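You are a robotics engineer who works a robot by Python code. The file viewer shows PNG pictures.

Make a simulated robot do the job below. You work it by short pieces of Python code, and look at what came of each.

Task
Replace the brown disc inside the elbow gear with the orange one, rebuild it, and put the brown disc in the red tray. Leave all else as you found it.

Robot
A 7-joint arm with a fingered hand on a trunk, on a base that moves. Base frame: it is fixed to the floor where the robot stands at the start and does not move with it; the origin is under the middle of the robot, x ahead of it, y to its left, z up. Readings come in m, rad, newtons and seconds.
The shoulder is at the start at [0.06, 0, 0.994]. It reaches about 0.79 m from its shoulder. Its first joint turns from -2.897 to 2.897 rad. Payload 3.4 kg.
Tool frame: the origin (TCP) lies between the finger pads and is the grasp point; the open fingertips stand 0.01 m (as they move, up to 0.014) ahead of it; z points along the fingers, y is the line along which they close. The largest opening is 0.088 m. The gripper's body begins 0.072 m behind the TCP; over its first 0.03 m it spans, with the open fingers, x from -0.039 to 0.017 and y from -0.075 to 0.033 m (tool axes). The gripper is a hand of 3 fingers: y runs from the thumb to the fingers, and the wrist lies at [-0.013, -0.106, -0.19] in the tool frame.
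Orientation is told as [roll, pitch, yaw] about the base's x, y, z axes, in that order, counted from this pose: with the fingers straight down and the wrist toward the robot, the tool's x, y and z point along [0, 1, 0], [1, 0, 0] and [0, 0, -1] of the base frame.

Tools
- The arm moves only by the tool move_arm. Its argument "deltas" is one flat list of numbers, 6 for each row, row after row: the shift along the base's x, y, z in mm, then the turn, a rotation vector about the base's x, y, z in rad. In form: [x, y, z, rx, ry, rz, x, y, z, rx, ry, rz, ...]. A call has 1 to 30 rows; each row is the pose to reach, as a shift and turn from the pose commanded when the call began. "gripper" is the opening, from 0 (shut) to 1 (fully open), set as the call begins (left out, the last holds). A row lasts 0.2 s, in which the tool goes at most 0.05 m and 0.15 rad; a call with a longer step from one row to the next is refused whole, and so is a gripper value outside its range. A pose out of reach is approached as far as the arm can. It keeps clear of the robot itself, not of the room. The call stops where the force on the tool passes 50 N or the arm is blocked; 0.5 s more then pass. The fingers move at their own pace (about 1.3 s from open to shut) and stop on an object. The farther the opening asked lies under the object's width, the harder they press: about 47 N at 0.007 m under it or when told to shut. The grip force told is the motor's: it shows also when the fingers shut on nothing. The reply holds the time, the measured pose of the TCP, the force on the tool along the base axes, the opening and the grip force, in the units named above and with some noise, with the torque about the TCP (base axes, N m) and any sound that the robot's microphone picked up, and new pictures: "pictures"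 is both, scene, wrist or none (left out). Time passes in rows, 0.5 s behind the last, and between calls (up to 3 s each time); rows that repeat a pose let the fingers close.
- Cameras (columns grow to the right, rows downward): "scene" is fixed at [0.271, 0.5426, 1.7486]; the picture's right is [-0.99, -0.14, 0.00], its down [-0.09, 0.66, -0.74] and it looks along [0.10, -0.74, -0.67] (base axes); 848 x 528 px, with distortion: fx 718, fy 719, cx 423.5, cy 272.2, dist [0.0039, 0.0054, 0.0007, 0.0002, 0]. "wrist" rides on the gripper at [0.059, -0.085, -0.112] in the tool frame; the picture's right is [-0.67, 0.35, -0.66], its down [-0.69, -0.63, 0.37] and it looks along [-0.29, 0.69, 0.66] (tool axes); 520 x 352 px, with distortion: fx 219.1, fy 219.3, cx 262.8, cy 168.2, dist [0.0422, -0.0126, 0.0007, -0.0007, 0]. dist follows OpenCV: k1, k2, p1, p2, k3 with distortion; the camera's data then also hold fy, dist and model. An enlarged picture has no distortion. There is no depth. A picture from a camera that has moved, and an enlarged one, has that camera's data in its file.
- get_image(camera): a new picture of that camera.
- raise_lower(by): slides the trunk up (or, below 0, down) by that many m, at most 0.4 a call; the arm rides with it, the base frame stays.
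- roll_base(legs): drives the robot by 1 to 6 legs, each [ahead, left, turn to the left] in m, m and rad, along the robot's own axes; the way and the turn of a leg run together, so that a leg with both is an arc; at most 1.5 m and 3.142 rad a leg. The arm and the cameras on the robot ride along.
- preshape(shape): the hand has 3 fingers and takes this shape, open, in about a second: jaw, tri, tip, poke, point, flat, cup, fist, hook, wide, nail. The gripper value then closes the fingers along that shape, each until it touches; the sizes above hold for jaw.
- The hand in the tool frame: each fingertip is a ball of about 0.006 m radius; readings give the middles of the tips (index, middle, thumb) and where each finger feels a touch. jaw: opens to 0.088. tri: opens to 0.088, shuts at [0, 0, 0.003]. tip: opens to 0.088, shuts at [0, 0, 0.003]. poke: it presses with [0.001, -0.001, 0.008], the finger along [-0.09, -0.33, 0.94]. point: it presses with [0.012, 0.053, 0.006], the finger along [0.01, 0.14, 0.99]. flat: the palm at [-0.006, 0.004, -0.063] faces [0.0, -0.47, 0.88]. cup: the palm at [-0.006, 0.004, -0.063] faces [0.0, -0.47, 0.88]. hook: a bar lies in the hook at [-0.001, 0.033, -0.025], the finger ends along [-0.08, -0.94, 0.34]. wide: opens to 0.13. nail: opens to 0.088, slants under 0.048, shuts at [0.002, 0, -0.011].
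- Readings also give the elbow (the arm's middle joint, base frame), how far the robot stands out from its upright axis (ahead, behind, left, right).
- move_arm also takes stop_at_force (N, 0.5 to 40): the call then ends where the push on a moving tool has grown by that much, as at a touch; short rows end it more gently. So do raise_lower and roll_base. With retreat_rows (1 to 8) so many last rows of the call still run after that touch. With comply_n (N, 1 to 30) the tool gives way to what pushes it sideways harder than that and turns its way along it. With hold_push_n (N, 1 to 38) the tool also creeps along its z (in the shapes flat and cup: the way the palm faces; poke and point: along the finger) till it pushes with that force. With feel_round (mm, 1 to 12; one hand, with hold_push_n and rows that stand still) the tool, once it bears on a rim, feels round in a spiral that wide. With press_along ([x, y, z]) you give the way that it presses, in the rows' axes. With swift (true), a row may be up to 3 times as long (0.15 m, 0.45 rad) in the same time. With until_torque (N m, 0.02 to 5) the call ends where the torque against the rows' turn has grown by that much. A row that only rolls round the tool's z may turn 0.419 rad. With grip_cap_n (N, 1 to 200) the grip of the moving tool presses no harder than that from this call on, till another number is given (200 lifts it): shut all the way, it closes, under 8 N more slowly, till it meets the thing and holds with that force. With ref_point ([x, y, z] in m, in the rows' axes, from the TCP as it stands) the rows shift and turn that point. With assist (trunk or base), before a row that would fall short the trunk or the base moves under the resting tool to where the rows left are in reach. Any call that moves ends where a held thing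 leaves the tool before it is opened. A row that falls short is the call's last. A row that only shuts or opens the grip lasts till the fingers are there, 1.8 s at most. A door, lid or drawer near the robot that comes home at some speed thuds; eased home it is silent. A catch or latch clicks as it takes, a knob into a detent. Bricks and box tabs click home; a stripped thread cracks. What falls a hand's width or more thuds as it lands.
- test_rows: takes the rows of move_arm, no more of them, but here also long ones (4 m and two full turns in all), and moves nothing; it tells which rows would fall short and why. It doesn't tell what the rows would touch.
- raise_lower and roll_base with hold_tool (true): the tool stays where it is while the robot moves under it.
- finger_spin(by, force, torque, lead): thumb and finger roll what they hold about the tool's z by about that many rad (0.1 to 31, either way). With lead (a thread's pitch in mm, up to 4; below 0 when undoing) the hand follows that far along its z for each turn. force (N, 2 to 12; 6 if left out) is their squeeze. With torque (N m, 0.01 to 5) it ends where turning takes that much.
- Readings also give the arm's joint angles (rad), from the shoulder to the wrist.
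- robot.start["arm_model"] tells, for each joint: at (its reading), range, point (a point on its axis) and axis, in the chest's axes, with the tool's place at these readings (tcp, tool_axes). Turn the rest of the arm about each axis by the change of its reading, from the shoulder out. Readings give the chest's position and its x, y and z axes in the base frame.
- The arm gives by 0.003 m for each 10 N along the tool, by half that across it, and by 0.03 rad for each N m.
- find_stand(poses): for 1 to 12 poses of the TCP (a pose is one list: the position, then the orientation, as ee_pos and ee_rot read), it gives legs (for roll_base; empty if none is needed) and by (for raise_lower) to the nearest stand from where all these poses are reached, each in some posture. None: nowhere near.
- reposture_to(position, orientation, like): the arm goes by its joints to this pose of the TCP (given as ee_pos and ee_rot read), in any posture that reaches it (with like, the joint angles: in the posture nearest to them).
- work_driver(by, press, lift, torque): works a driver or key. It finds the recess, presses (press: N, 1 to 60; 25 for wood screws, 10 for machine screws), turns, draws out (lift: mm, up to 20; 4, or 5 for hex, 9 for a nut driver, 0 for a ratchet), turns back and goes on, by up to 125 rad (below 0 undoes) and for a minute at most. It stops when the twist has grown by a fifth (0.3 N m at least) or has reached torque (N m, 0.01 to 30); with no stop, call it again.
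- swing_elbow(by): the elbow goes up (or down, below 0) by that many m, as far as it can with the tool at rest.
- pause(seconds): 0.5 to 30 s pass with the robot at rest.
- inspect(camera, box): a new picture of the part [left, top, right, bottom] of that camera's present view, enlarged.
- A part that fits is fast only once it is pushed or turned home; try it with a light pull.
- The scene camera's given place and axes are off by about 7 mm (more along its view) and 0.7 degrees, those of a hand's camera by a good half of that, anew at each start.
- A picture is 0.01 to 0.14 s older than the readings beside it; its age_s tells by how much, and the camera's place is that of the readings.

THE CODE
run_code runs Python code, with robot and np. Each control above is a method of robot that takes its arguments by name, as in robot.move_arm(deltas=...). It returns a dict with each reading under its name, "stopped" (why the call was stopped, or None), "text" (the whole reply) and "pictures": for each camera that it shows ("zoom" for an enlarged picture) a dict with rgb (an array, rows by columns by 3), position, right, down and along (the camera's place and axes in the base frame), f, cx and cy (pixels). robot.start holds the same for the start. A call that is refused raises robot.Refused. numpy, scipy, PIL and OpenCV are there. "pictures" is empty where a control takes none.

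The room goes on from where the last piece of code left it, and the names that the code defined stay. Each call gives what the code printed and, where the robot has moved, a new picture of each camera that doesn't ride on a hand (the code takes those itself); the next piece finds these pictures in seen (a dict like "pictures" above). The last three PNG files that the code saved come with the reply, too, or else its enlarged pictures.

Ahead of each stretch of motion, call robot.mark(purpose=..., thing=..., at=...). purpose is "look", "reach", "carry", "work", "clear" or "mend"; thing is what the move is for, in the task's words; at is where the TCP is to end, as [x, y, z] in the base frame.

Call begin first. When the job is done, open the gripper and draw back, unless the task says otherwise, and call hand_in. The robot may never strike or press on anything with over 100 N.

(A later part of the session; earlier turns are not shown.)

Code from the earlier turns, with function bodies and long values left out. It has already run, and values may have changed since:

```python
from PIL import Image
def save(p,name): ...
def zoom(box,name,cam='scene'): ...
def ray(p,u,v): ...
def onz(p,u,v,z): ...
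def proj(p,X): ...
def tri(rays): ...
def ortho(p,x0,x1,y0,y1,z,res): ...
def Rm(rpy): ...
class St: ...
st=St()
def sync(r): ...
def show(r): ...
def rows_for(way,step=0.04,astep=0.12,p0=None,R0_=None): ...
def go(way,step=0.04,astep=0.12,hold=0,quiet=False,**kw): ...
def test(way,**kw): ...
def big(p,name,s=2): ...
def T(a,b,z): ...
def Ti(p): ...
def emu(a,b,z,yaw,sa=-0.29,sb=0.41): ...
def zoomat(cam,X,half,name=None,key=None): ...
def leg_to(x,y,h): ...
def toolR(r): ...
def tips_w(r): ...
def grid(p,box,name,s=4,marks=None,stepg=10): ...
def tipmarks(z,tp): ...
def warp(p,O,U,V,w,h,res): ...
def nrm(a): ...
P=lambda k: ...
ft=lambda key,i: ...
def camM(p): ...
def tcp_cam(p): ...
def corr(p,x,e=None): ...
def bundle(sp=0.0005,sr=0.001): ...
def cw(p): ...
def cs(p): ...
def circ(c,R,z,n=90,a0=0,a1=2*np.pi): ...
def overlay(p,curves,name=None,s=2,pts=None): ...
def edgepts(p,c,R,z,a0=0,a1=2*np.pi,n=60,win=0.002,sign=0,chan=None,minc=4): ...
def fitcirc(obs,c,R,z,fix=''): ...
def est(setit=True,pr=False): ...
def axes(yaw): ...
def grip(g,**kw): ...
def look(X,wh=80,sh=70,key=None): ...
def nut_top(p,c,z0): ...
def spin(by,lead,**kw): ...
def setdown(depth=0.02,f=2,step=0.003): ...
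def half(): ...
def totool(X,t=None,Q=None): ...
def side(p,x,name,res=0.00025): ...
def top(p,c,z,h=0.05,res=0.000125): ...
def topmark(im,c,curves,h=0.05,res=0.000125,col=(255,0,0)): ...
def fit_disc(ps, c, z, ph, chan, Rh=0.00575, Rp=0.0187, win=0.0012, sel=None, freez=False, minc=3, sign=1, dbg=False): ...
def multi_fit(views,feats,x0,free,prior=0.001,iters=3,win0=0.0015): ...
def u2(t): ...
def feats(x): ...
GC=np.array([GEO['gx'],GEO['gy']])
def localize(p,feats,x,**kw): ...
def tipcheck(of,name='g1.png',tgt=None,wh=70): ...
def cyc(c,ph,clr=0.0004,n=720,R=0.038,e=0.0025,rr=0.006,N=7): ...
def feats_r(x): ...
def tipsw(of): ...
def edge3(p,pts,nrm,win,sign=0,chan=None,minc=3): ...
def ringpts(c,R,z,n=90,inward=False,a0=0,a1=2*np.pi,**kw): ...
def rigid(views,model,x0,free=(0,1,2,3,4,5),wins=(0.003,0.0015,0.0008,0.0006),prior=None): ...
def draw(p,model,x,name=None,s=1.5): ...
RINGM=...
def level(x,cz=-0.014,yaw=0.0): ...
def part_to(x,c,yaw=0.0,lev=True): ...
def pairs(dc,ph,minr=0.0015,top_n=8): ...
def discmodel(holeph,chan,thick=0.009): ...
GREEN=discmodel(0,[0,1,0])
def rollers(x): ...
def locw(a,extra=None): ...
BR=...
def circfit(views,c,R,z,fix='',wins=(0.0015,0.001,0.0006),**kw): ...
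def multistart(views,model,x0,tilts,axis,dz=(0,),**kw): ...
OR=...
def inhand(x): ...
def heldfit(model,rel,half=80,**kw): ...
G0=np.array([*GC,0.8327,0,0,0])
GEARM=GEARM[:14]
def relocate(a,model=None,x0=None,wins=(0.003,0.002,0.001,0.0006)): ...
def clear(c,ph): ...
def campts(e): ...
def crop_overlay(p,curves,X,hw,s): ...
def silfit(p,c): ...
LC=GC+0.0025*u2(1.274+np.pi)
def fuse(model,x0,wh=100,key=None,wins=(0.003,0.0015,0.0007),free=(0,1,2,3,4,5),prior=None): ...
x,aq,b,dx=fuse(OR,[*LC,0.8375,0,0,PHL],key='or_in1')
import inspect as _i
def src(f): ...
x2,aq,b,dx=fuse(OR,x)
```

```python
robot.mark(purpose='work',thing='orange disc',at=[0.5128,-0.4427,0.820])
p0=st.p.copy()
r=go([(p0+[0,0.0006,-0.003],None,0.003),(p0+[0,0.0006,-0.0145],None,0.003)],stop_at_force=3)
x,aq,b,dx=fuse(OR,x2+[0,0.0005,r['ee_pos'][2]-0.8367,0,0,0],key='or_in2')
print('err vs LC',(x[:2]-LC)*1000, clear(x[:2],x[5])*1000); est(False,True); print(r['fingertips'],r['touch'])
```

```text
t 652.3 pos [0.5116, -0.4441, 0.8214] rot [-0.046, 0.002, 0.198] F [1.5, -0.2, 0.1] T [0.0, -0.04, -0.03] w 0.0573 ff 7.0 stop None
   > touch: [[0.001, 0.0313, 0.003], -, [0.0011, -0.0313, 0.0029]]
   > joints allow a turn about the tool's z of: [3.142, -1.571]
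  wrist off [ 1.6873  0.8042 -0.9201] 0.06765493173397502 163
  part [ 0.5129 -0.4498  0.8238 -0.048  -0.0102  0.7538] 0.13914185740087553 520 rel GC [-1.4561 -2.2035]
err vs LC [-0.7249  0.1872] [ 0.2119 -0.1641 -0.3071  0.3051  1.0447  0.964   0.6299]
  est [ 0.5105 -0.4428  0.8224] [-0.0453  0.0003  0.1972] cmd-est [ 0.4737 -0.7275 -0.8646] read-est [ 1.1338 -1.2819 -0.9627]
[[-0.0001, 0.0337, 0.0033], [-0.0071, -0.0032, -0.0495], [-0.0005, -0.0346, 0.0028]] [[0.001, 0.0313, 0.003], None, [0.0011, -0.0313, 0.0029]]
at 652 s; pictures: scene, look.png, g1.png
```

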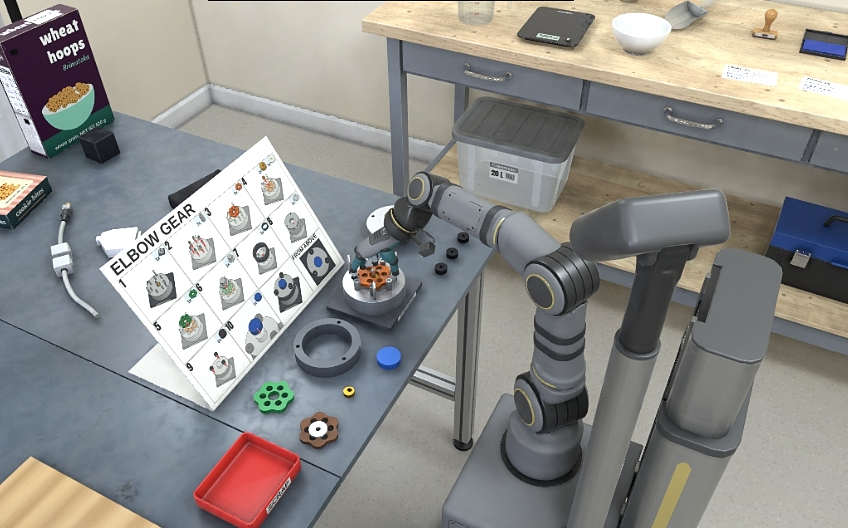

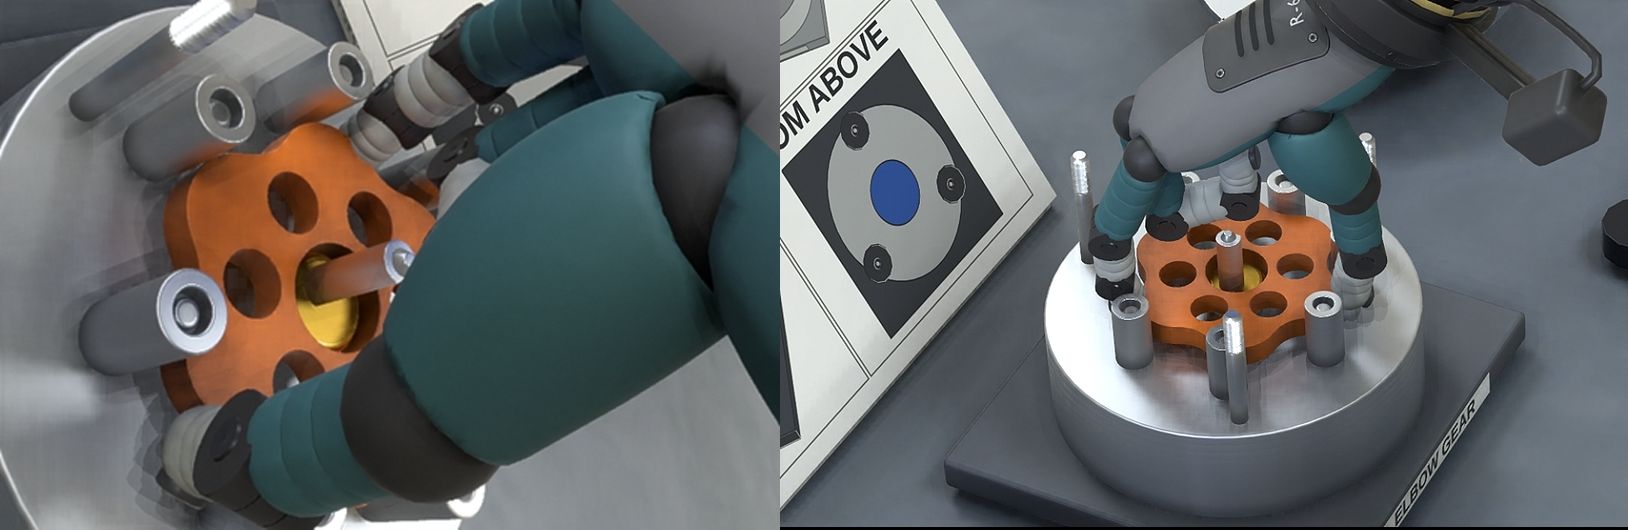

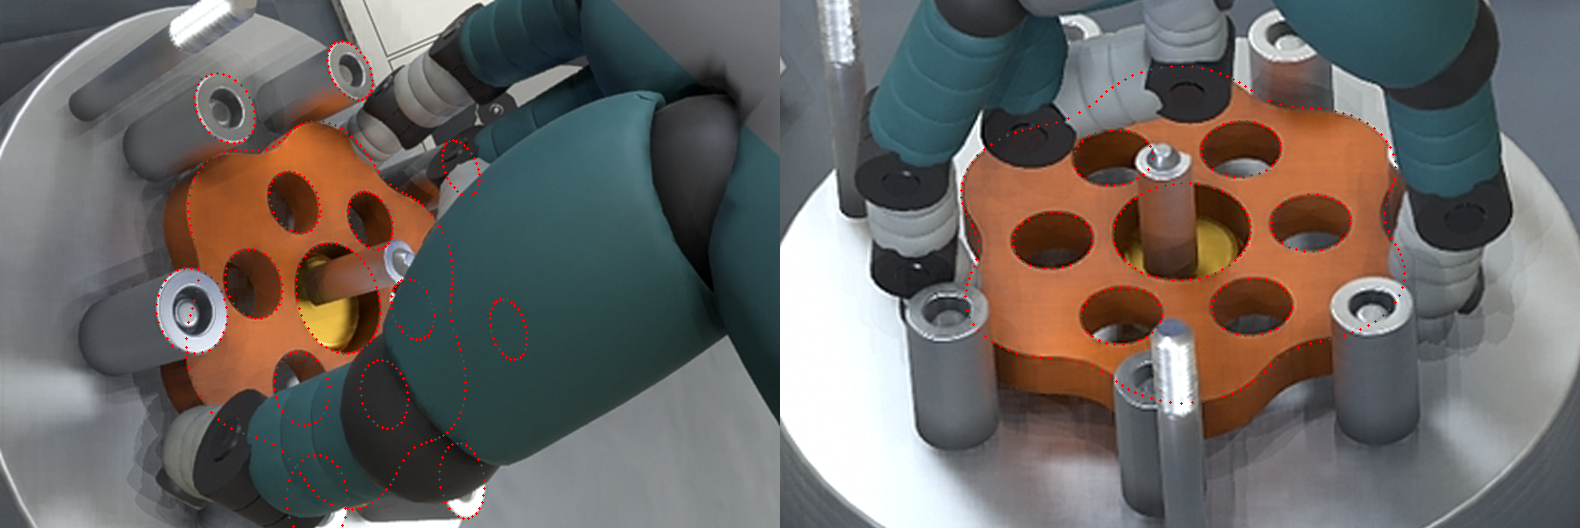

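```python
p0=st.p.copy()
r=go([(p0+[0.001,0.0,-0.0035],None,0.0018)],stop_at_force=2.5)
est(False,True); print(r['fingertips'],r['touch'])
x,aq,b,dx=fuse(OR,x+[0.0005,0,-0.003,0.02,0,0],key='or_in3')
print('err vs LC',(x[:2]-LC)*1000)
```

```text
t 653.6 pos [0.5112, -0.4442, 0.82] rot [-0.046, 0.001, 0.198] F [-0.9, 0.6, 1.1] T [0.04, -0.01, 0.01] w 0.0573 ff 6.8 stop stopped in row 3: the force on the tool changed by as much as was asked; the commanded pose now lies on the row's line, as far along as the tool got
   > touch: [[0.0008, 0.0316, 0.0034], -, [0.0007, -0.0309, 0.0018]]
   > joints allow a turn about the tool's z of: [3.142, -1.571]
   > stopped in row 3: the force on the tool changed by as much as was asked; the commanded pose now lies on the row's line, as far along as the tool got
  est [ 0.5127 -0.4439  0.8203] [-0.0474  0.0006  0.1958] cmd-est [-1.5027 -0.3107 -0.2644] read-est [-1.5027 -0.3107 -0.2644]
[[-0.0001, 0.0337, 0.0033], [-0.0071, -0.0032, -0.0495], [-0.0005, -0.0346, 0.0028]] [[0.0008, 0.0316, 0.0034], None, [0.0007, -0.0309, 0.0018]]
  wrist off [ 0.5828  1.0165 -1.1206] 0.08144510563870902 164
  part [ 0.5141 -0.4507  0.8202  0.0077  0.002   0.7478] 0.10108394307017932 531 rel GC [-0.3255 -3.1179]
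err vs LC [ 0.4057 -0.7272]
at 654 s; pictures: scene, look.png, g1.png
```

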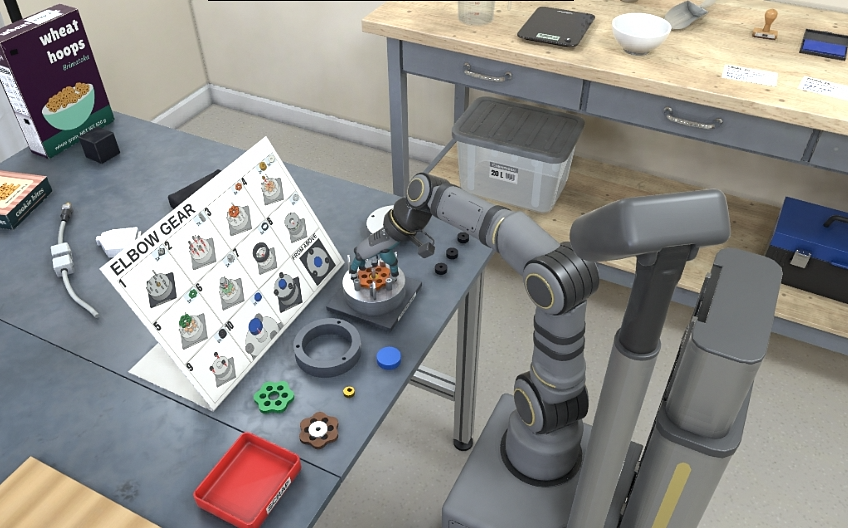

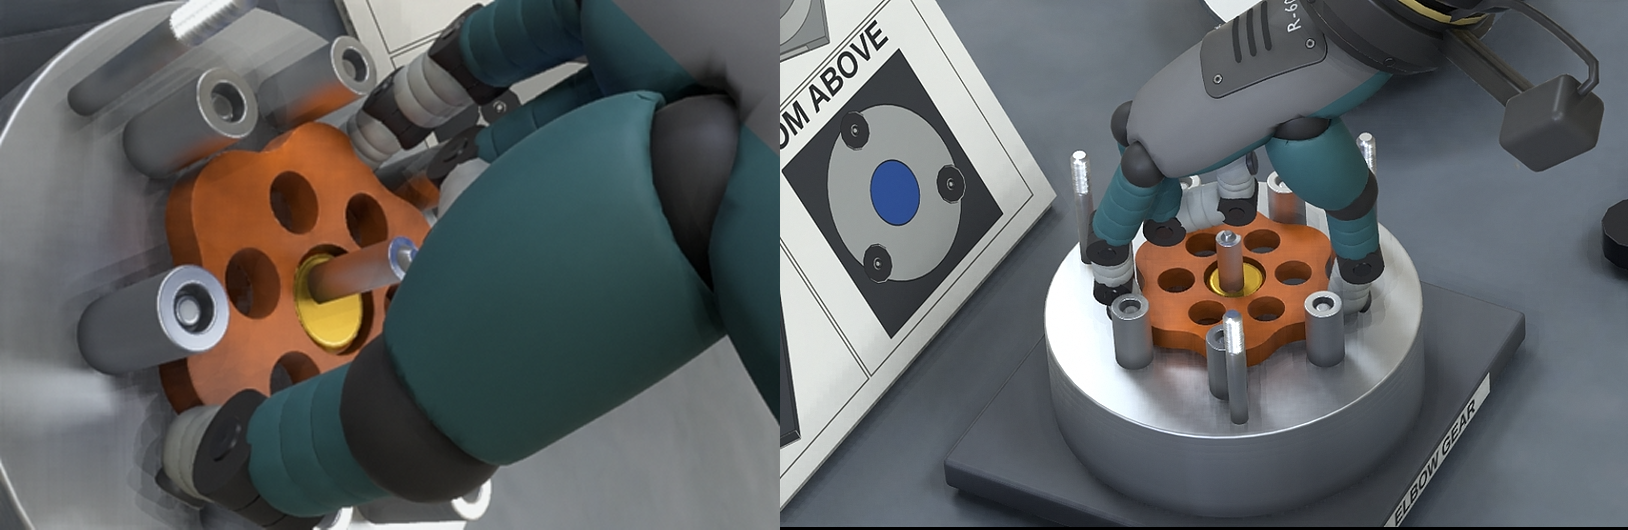

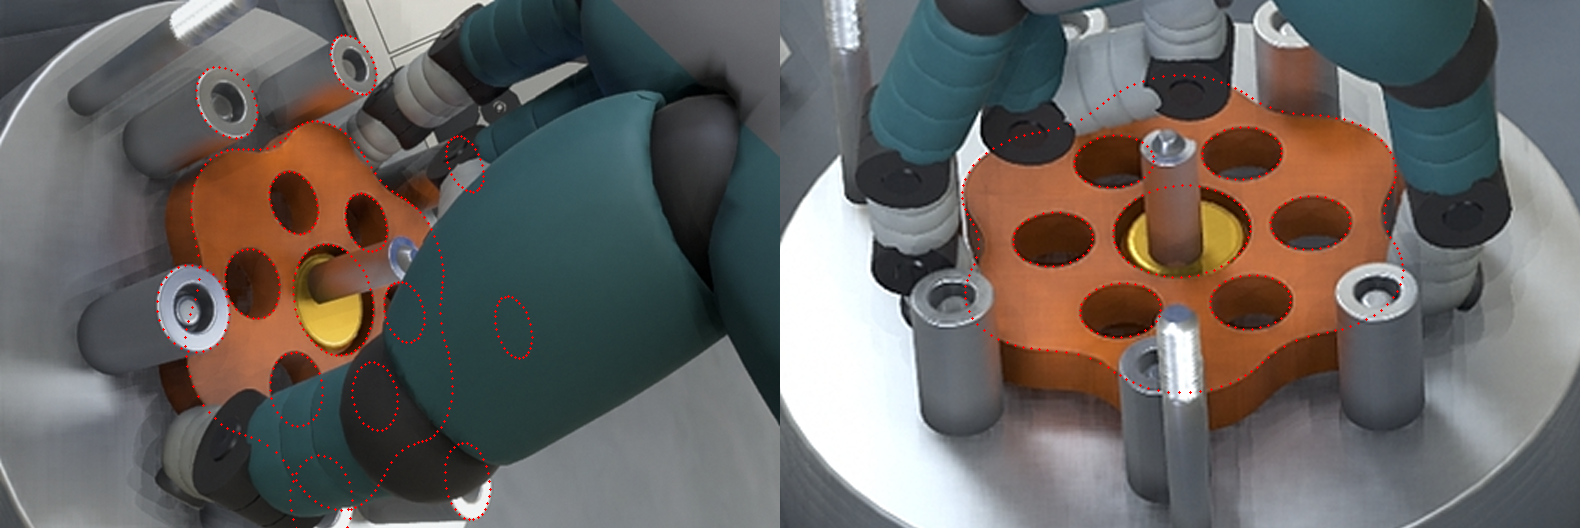

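```python
robot.mark(purpose='clear',thing='orange disc',at=[0.512,-0.444,0.87])
p0=st.p.copy()
r=go([(p0+[0,0,0.0008],None)],gripper=0.79,hold=2)
print(r['fingertips'],r['touch'])
r=go([(p0+[0,0,0.012],None,0.006),(p0+[0,0,0.05],[0,0,0.2],0.02)],stop_at_force=None) if False else go([(p0+[0,0,0.012],None,0.006),(p0+[0,0,0.05],[0,0,0.2],0.02)])
x,aq,b,dx=fuse(OR,np.r_[LC,0.819,0,0,0.745],key='or_free')
print('err vs LC',(x[:2]-LC)*1000)
z=cs(zoomat('scene',[0.546,-0.125,0.772],30,'z1.png'))
```

```text
t 655.6 pos [0.5107, -0.4438, 0.8204] rot [-0.046, 0.002, 0.198] F [-0.6, -0.2, 2.0] T [0.02, 0.01, 0.04] w 0.0688 ff 0.1 stop None
   > mean force: [0.06, 0.08, 0.77]
   > touch: [-, [-0.0078, 0.002, -0.0192], -]
   > joints allow a turn about the tool's z of: [3.142, -1.571]
[[-0.0001, 0.0409, 0.0027], [-0.009, -0.0027, -0.0397], [-0.0002, -0.0408, 0.0016]] [None, [-0.0078, 0.002, -0.0192], None]
t 657.0 pos [0.5126, -0.4441, 0.8695] rot [-0.003, -0.001, 0.2] F [0.3, -1.1, -0.1] T [0.02, 0.05, 0.0] w 0.0688 ff 0.1 stop None
   > joints allow a turn about the tool's z of: [2.443, -1.222]
  wrist off [ 1.6164  0.5785 -2.275 ] 0.08061985911835337 238
  part [ 0.5137 -0.4503  0.8187  0.0072  0.0045  0.7446] 0.11369474573522109 638 rel GC [-0.6931 -2.7408]
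err vs LC [ 0.0381 -0.3501]
at 657 s; pictures: scene, look.png, g1.png, z1.png
```

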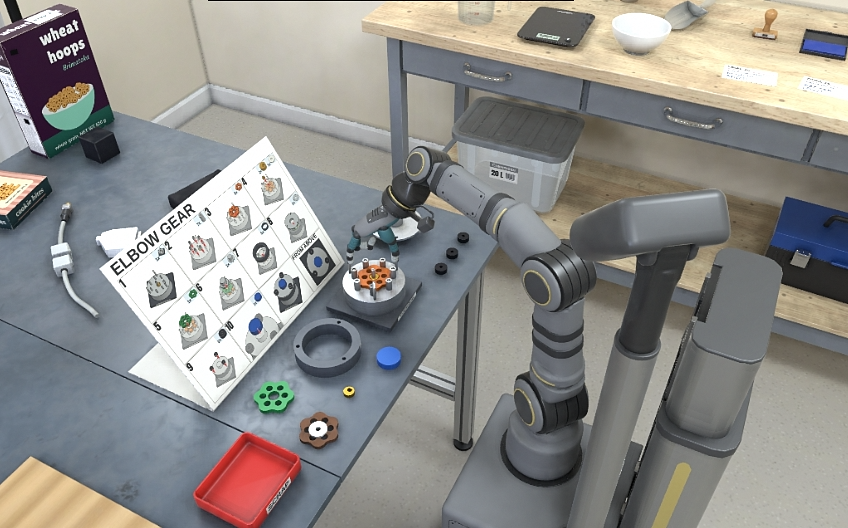

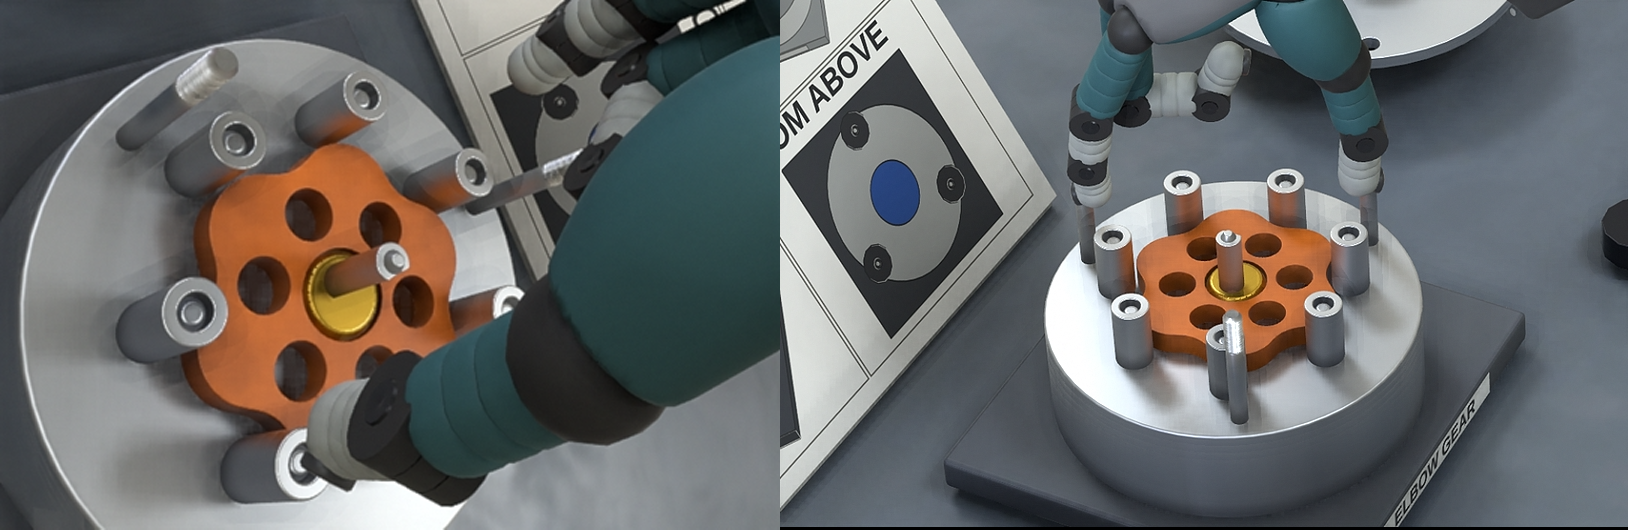

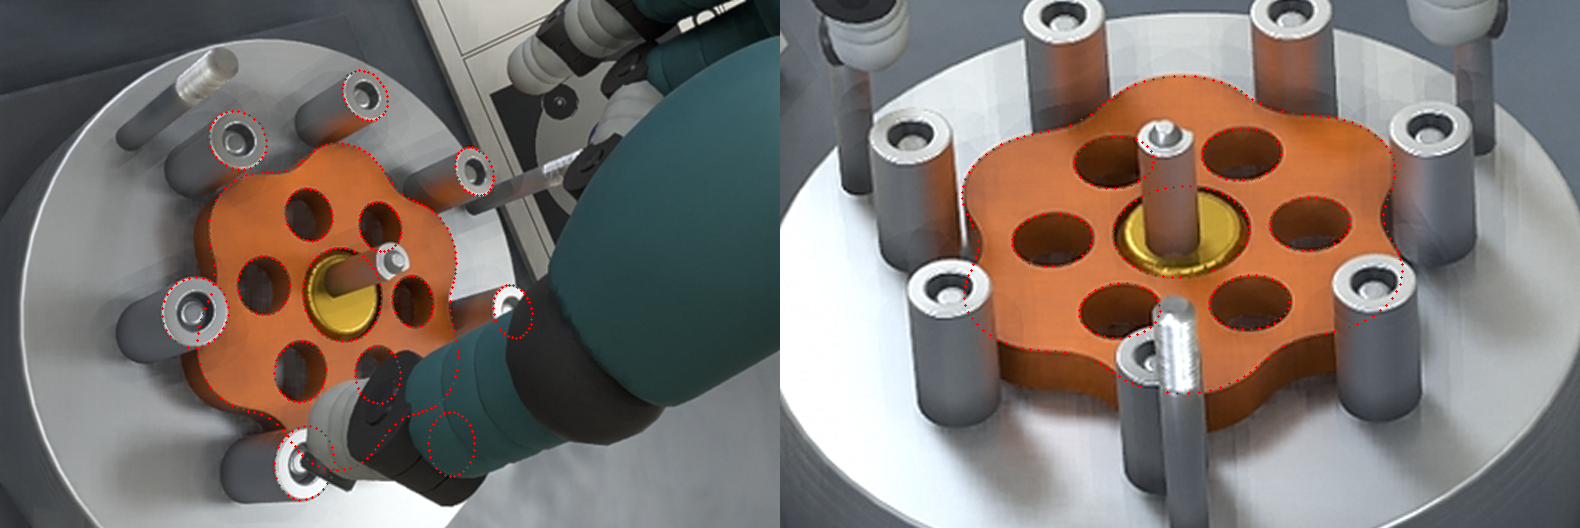

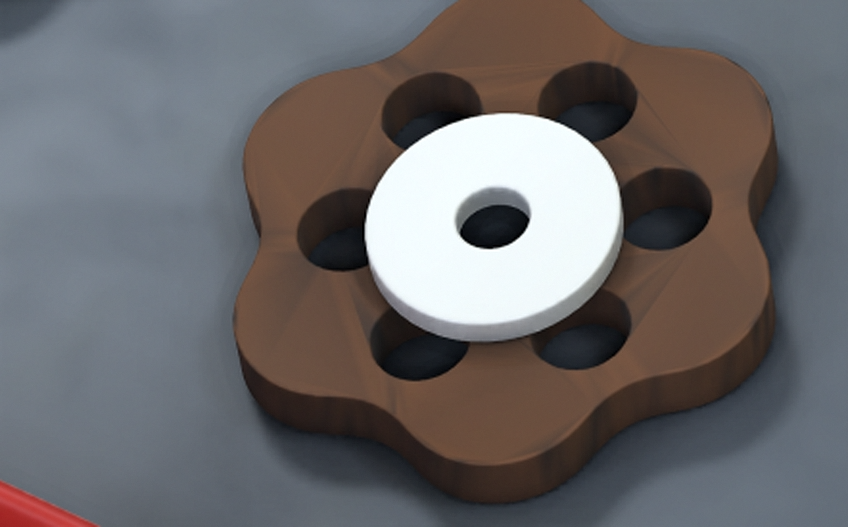

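```python
z=cs(zoomat('scene',[0.546,-0.125,0.770],36))
xb,res,n=rigid([z],BR,[0.546,-0.127,0.768,0,0,0.727],free=(0,1,5)); print(xb,res,n)
for m in BR[1:3]: c=m[0].mean(0); print(c,np.linalg.norm(m[0]-c,axis=1).mean())
# washer: top edge (far half) + hole
o,d=ray(z,*proj(z,[0.546,-0.125,0.772])[0]); az=np.arctan2(d[1],d[0]); print('az',az)
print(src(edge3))
WASH=[ringpts([0,0],0.015,0,60,a0=az-1.5,a1=az+1.5,sign=-1),ringpts([0,0],0.0043,0,40,sign=1,minc=8),ringpts([0,0],0.015,-0.004,60,a0=az+np.pi-1.3,a1=az+np.pi+1.3,sign=-1)]
xw,res,n=rigid([z],WASH,[0.547,-0.124,0.772,0,0,0],free=(0,1)); print(xw,res,n,(xw-xb)[:2]*1000)
A=draw(z,WASH,xw,None,1); Image.fromarray(draw(dict(z,rgb=A),BR,xb,None,1.5)).save('g1.png')
zz=cs(zoomat('scene',[0.57,-0.11,0.770],130))
Image.fromarray(top(zz,[0.57,-0.11],0.79,h=0.12,res=0.0003)).save('g2.png')
```

```text
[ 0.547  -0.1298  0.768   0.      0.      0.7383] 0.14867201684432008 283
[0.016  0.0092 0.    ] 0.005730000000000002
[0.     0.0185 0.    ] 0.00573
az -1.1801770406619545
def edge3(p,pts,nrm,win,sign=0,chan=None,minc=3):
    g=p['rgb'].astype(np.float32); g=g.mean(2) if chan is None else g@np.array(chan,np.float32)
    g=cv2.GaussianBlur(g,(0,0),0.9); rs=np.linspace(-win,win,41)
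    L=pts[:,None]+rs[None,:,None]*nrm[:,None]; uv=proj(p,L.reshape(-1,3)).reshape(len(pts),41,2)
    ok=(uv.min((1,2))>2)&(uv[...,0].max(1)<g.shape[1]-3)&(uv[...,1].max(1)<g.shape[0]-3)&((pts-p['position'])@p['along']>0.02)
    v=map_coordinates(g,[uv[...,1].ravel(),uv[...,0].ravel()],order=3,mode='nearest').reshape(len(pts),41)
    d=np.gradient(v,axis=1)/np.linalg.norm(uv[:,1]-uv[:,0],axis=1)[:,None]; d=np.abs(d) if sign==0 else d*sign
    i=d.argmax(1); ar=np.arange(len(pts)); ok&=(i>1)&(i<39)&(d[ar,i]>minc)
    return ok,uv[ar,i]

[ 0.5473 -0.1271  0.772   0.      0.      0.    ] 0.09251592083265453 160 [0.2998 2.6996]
at 657 s; pictures: g1.png, g2.png
```

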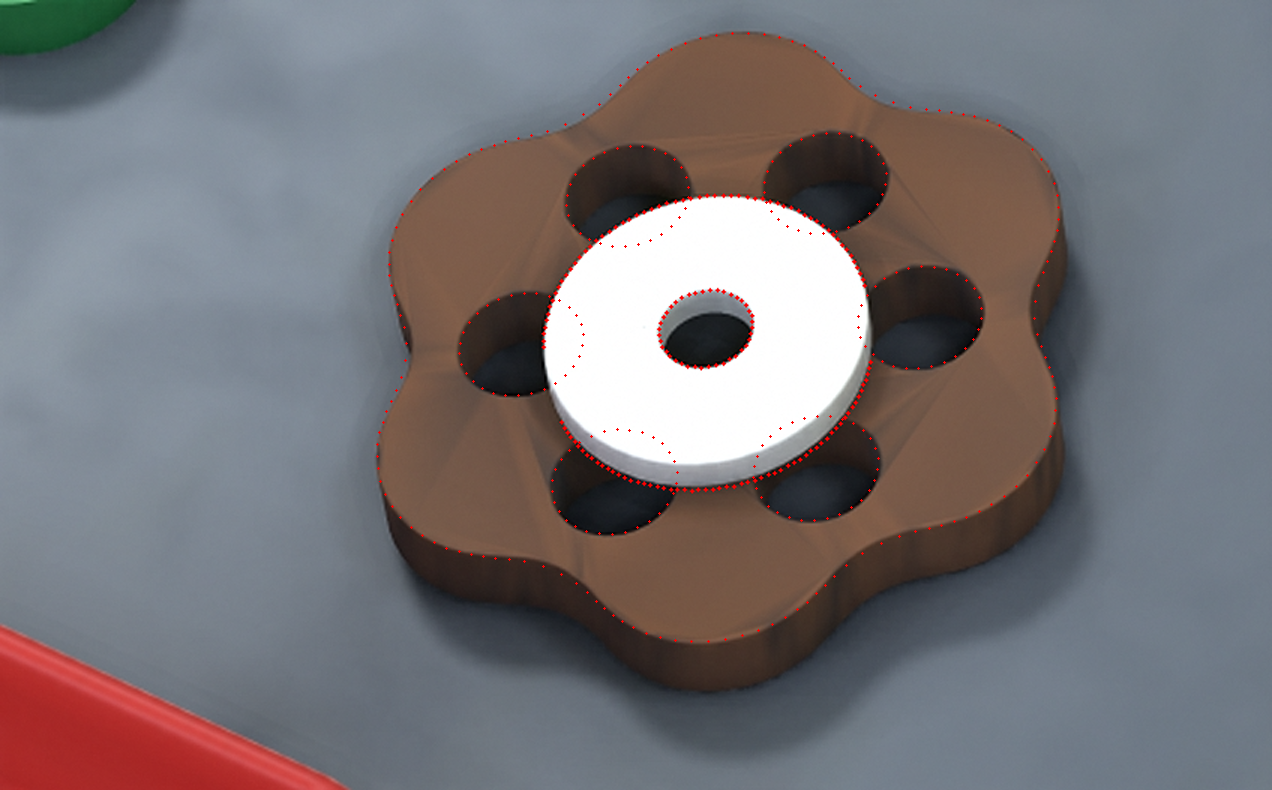

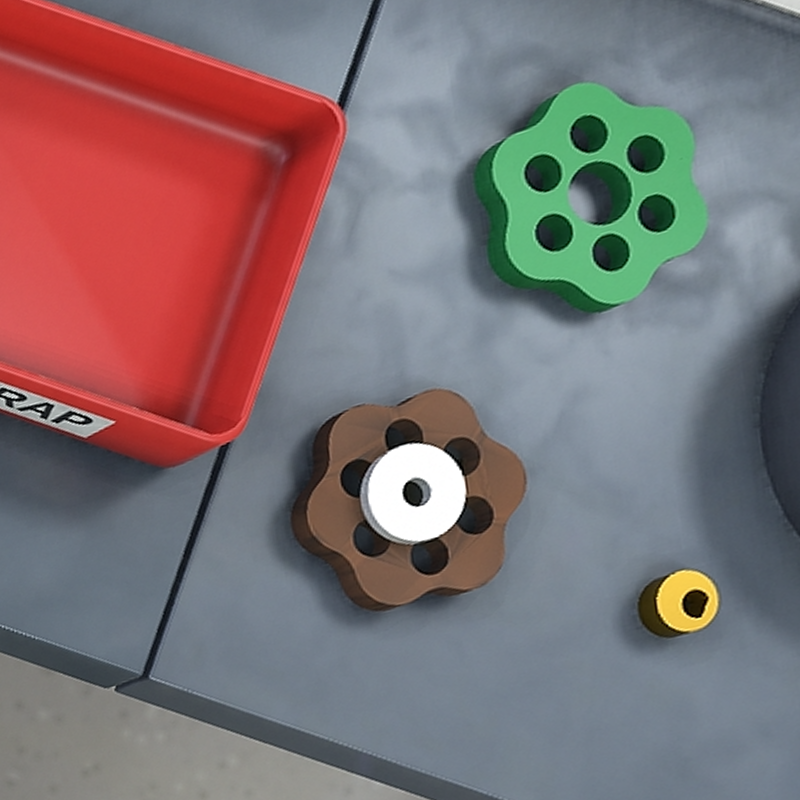

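```python
XW=xw.copy(); XB=xb.copy()
robot.mark(purpose='reach',thing='white washer',at=[0.5473,-0.1271,0.772])
r=robot.preshape(shape='nail'); st.r=r; print(r['fingertips'],r['grip_width'])
way=[([0.522,-0.36,0.875],[0,0,0.35]),([0.541,-0.19,0.84],[0,0,0.66]),([0.5473,-0.1271,0.797],[0,0,0.738],0.025)]
r=go(way,gripper=0.47,grip_cap_n=5)
print(r['fingertips']); est(False,True)
a,b=look([0.5473,-0.1271,0.78],90,60,key='wash_pre')
```

```text
[[0.0004, 0.0481, 0.0018], [-0.0081, -0.0019, -0.0392], [0.0, -0.0501, 0.0005]] 0.0857
t 660.8 pos [0.5487, -0.1268, 0.7943] rot [-0.004, -0.001, 0.74] F [-0.8, -0.3, -1.0] T [0.0, -0.01, 0.0] w 0.0416 ff 0.0 stop None
   > joints allow a turn about the tool's z of: [0.698, -1.92]
[[-0.0001, 0.0273, -0.0106], [-0.0072, -0.0028, -0.0401], [0.0001, -0.0266, -0.0111]]
  est [ 0.5479 -0.1267  0.7951] [-0.0059 -0.0016  0.7416] cmd-est [-0.6052 -0.4452  1.9162] read-est [ 0.7948 -0.1452 -0.7838]
at 661 s; pictures: scene, look.png
```

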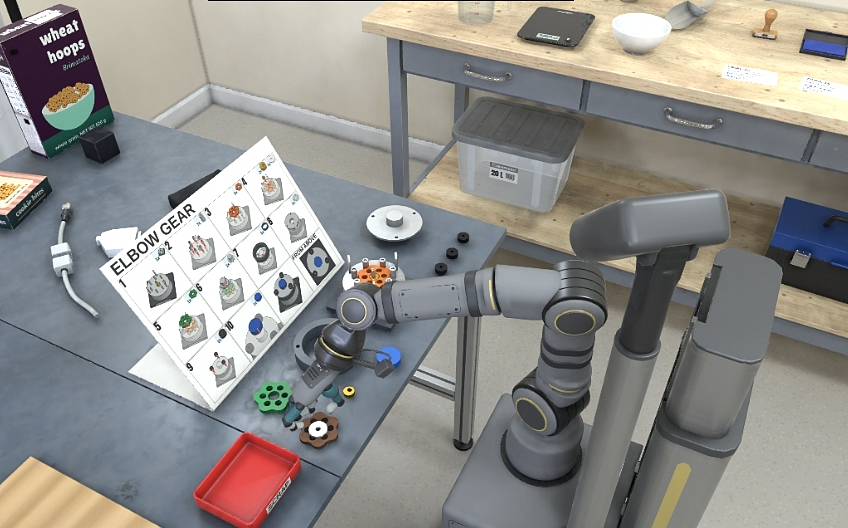

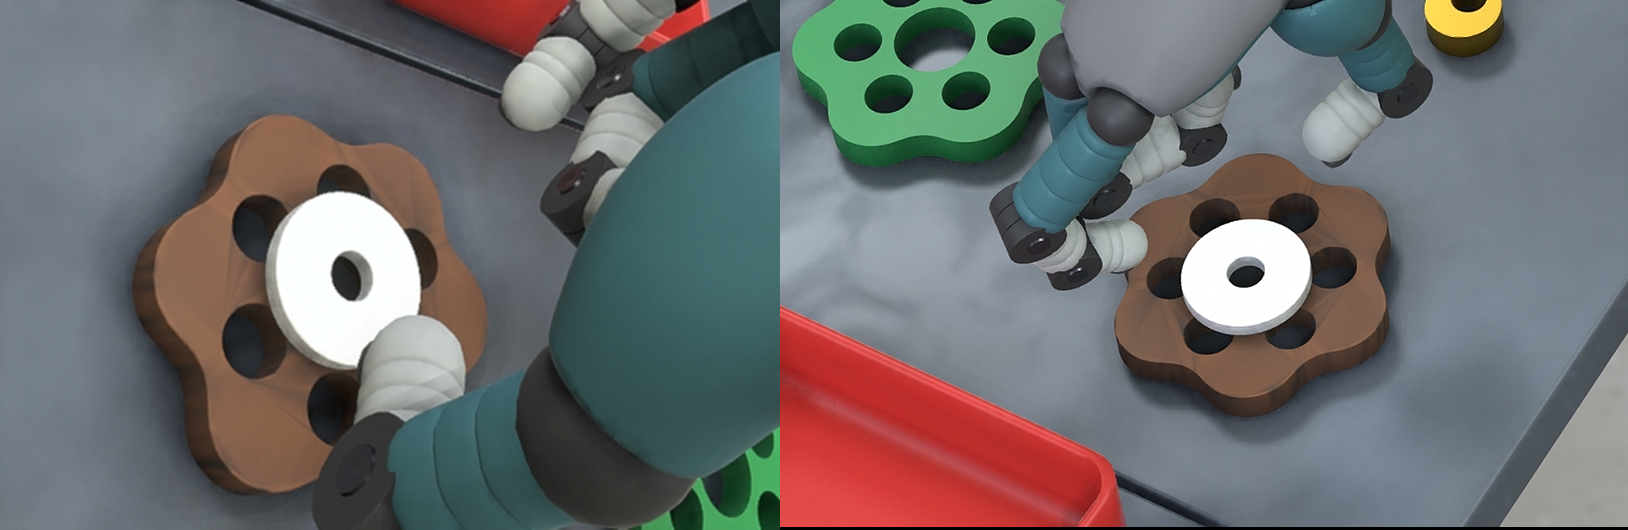

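```python
def washmodel(p,c,th=0.0036):
    o,d=ray(p,*proj(p,c)[0]); az=np.arctan2(d[1],d[0])
    return [ringpts([0,0],0.015,0,60,a0=az-1.5,a1=az+1.5,sign=-1),ringpts([0,0],0.0043,0,40,sign=1,minc=8),ringpts([0,0],0.015,-th,60,a0=az+np.pi-1.3,a1=az+np.pi+1.3,sign=-1)]
xa,res,n=rigid([a],BR,XB,free=(0,1,2),wins=(0.004,0.002,0.001,0.0006)); print(xa,res,n,(XB-xa)[:3]*1000)
of=(XB-xa)[:3]
aq=dict(a); aq['position']=a['position']+of
Wm=washmodel(aq,XW[:3]); xw2,res,n=rigid([aq],Wm,XW,free=(0,1)); print(xw2,res,n)
tp=tipcheck(of,'g1.png'); print(tp, (tp[0]+tp[2])/2, ((tp[0]+tp[2])/2-XW[:3])*1000)
draw(aq,Wm+BR,xw2,'g2.png')
```

```text
[ 0.5464 -0.1311  0.7694  0.      0.      0.7383] 0.11048700891355678 219 [ 0.6099  1.294  -1.3955]
[ 0.5474 -0.1271  0.772   0.      0.      0.    ] 0.07991142256129 148
[[ 0.5687 -0.107   0.8043]
 [ 0.5511 -0.1324  0.8338]
 [ 0.5288 -0.1432  0.8047]] [ 0.5487 -0.1251  0.8045] [ 1.4485  1.9986 32.5387]
at 661 s; pictures: g1.png, g2.png
```

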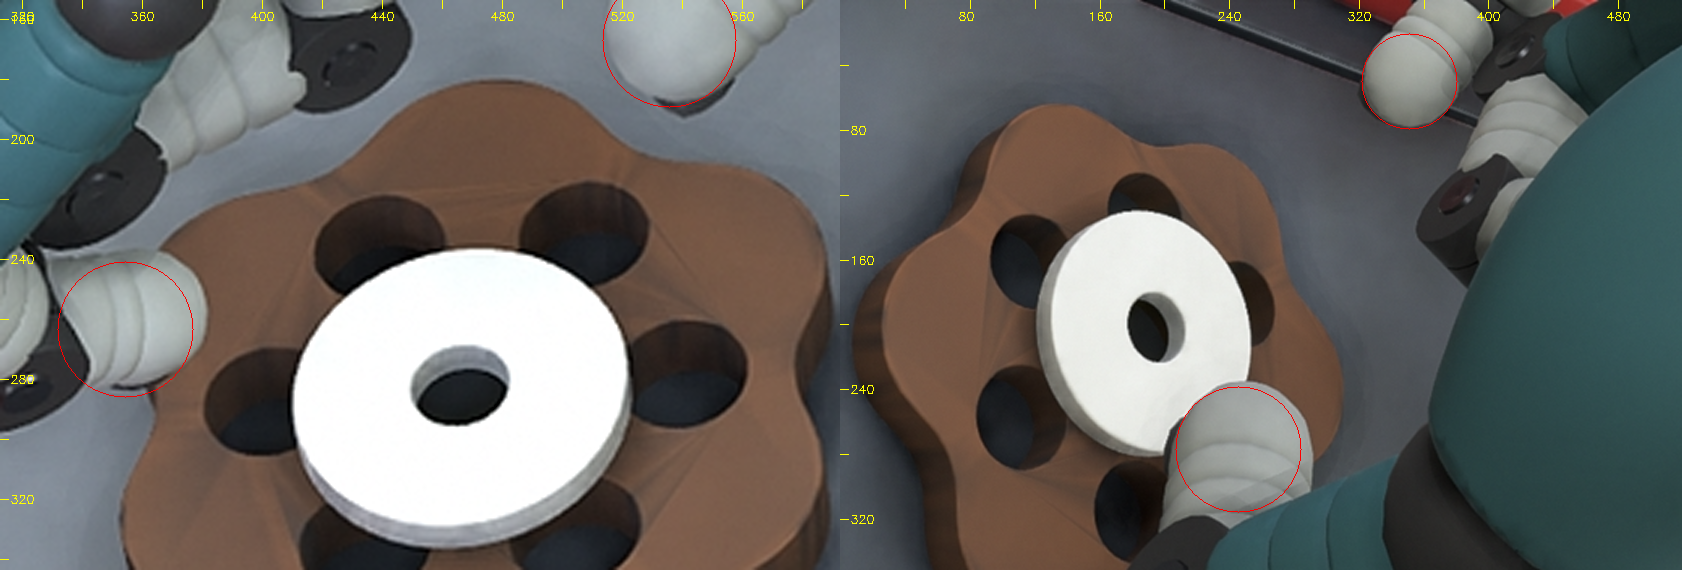

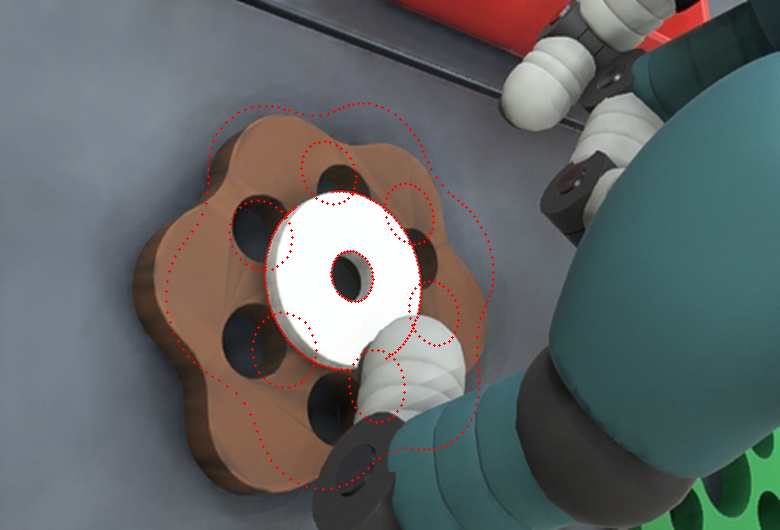

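```python
p0=st.p.copy()
r=go([(p0+[-0.001,-0.0014,-0.018],None,0.018),(p0+[-0.001,-0.0014,-0.026],None,0.008)])
r=go([(st.p,None)],hold=5,hold_push_n=3)
t,Q=est(False,True); print(r['fingertips'],r['touch'])
tp=tipcheck(of,'g1.png'); print(tp, ((tp[0]+tp[2])/2-XW[:3])*1000)
```

```text
t 661.9 pos [0.5485, -0.1268, 0.7701] rot [-0.003, 0.0, 0.744] F [0.1, -1.1, -0.1] T [0.02, 0.01, 0.0] w 0.0416 ff 0.0 stop None
   > joints allow a turn about the tool's z of: [0.698, -2.094]
t 663.4 pos [0.5465, -0.1272, 0.7634] rot [-0.005, 0.0, 0.744] F [0.1, -0.1, 1.8] T [0.0, -0.02, 0.0] w 0.0416 ff 0.1 stop None
   > mean force: [0.1, -0.03, -0.05]
   > touch: [[0.003, 0.0249, -0.004], -, -]
   > joints allow a turn about the tool's z of: [0.698, -2.269]
  est [ 0.5468 -0.1264  0.7642] [-0.005  -0.0011  0.7427] cmd-est [-0.2849 -0.7887 -0.7902] read-est [-0.2849 -0.7887 -0.7902]
[[0.0011, 0.0269, -0.0111], [-0.0072, -0.0028, -0.0401], [0.0001, -0.0266, -0.0111]] [[0.003, 0.0249, -0.004], None, None]
[[ 0.5664 -0.1061  0.7739]
 [ 0.55   -0.1322  0.8029]
 [ 0.5277 -0.143   0.7739]] [-0.2159  2.5467  1.8917]
at 663 s; pictures: scene, g1.png
```

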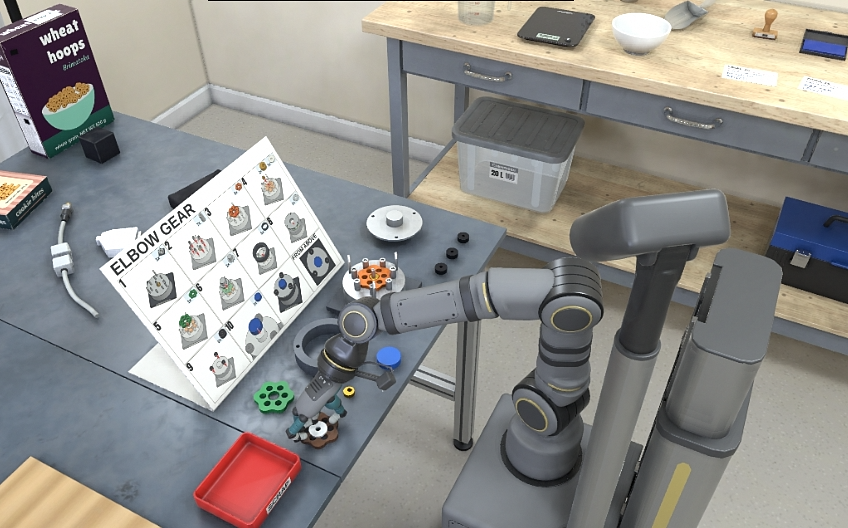

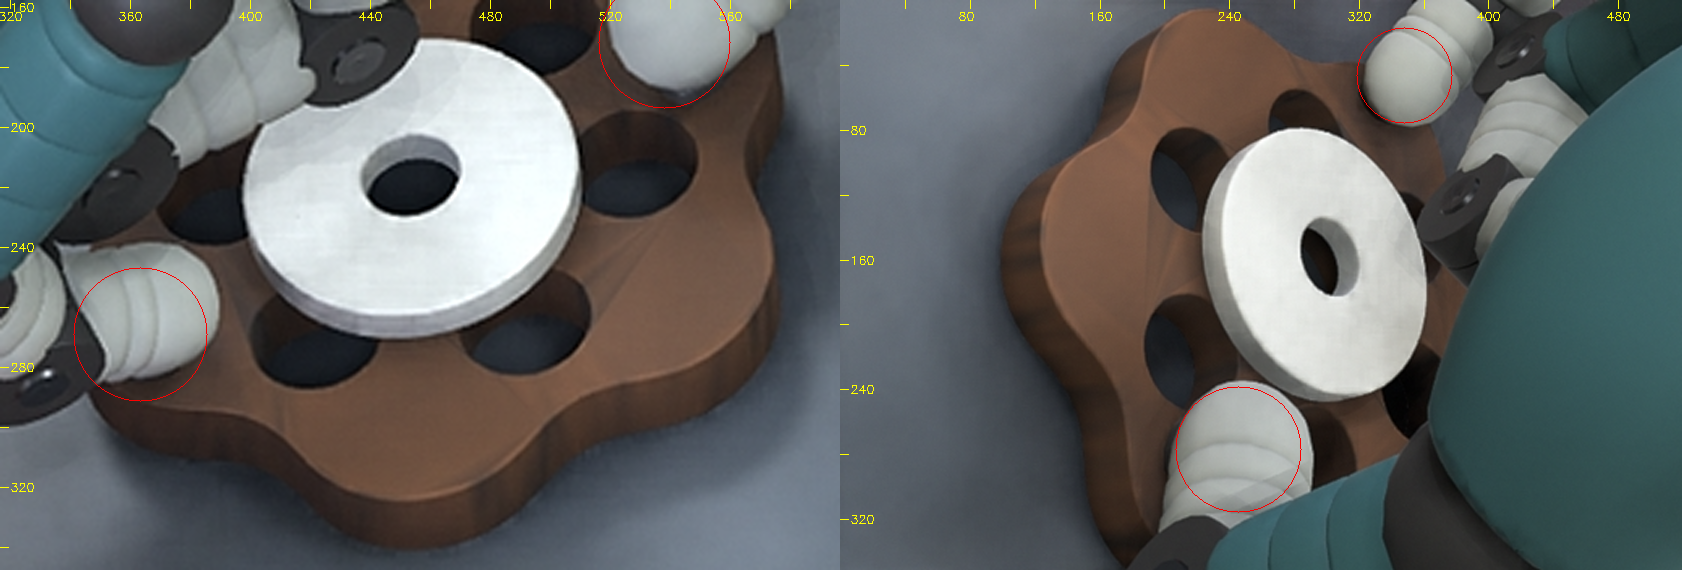

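```python
r=go([(st.p,None)],hold=8,hold_push_n=3,gripper=0.0,grip_cap_n=5)
t,Q=est(False,True); print(r['fingertips'],r['touch'])
a,b=look([0.5473,-0.1271,0.772],60,45,key='wash_grip')
```

```text
t 667.2 pos [0.5495, -0.1271, 0.7637] rot [-0.003, 0.0, 0.744] F [-0.7, -0.3, 2.0] T [-0.02, -0.01, -0.02] w 0.0229 ff 5.2 stop None
   > mean force: [-0.05, 0.21, 3.33]
   > touch: [[0.0002, 0.0141, -0.0058], -, [-0.0009, -0.0153, -0.006]]
   > joints allow a turn about the tool's z of: [0.698, -2.269]
  est [ 0.5473 -0.1262  0.7644] [-0.0028  0.0001  0.7425] cmd-est [ 2.1749 -0.8618 -0.66  ] read-est [ 2.1749 -0.8618 -0.66  ]
[[0.0023, 0.0169, -0.0098], [-0.008, -0.0028, -0.0486], [0.0015, -0.0199, -0.011]] [[0.0002, 0.0141, -0.0058], None, [-0.0009, -0.0153, -0.006]]
at 667 s; pictures: scene, look.png
```

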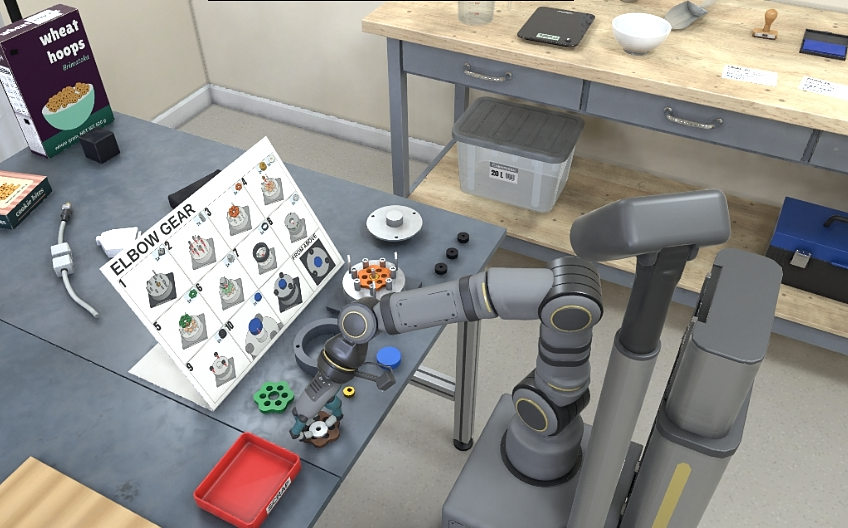

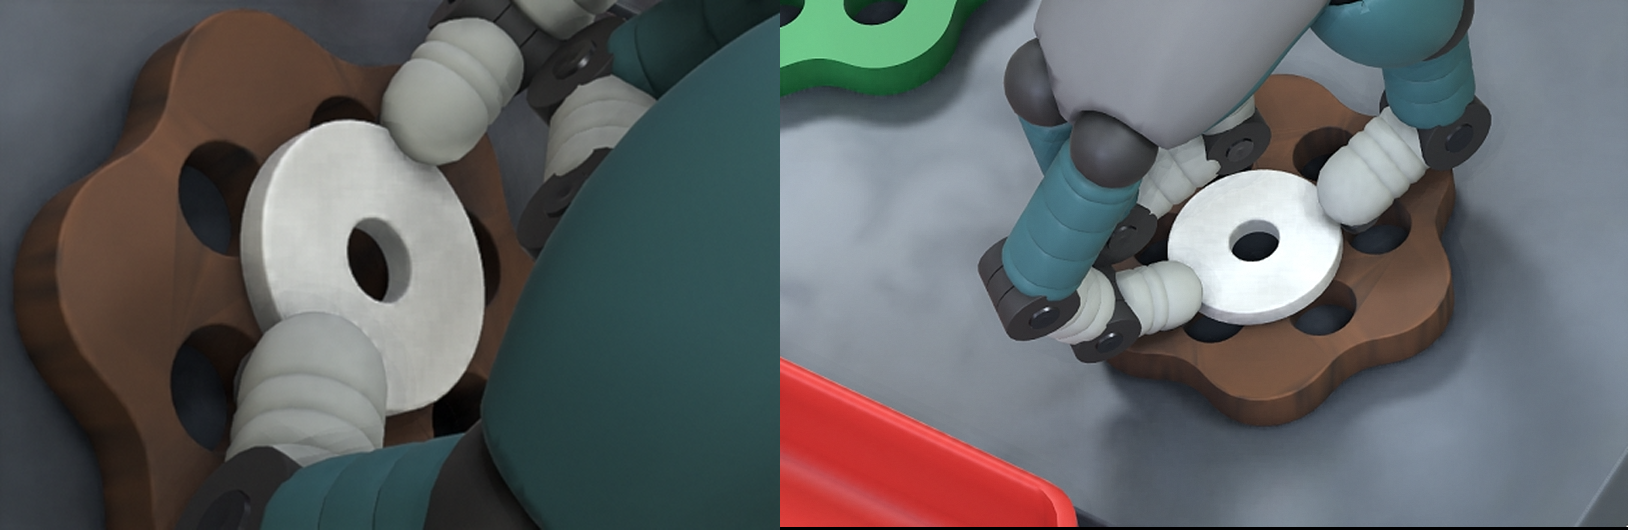

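```python
robot.mark(purpose='carry',thing='white washer',at=[GC[0],GC[1],0.828])
st.p=t.copy(); st.R=Q
p0=st.p.copy()
r=go([(p0+[0,0,0.024],None,0.008)])
t,Q=est(False,True); print(r['fingertips'],r['touch'])
a,b=look([0.5473,-0.1271,0.795],60,45,key='wash_up')
```

```text
t 668.3 pos [0.546, -0.1272, 0.7873] rot [-0.005, 0.0, 0.744] F [0.1, 0.2, -0.4] T [0.01, -0.01, 0.01] w 0.0225 ff 5.2 stop None
   > touch: [[-0.0021, 0.0136, -0.0049], -, [-0.0018, -0.0148, -0.0055]]
   > joints allow a turn about the tool's z of: [0.698, -2.094]
  est [ 0.5467 -0.1266  0.7882] [-0.0041 -0.0018  0.7426] cmd-est [0.6508 0.3504 0.1645] read-est [-0.6742 -0.6115 -0.8956]
[[0.0023, 0.0169, -0.0098], [-0.008, -0.0028, -0.0486], [0.0015, -0.0199, -0.011]] [[-0.0021, 0.0136, -0.0049], None, [-0.0018, -0.0148, -0.0055]]
at 668 s; pictures: scene, look.png
```

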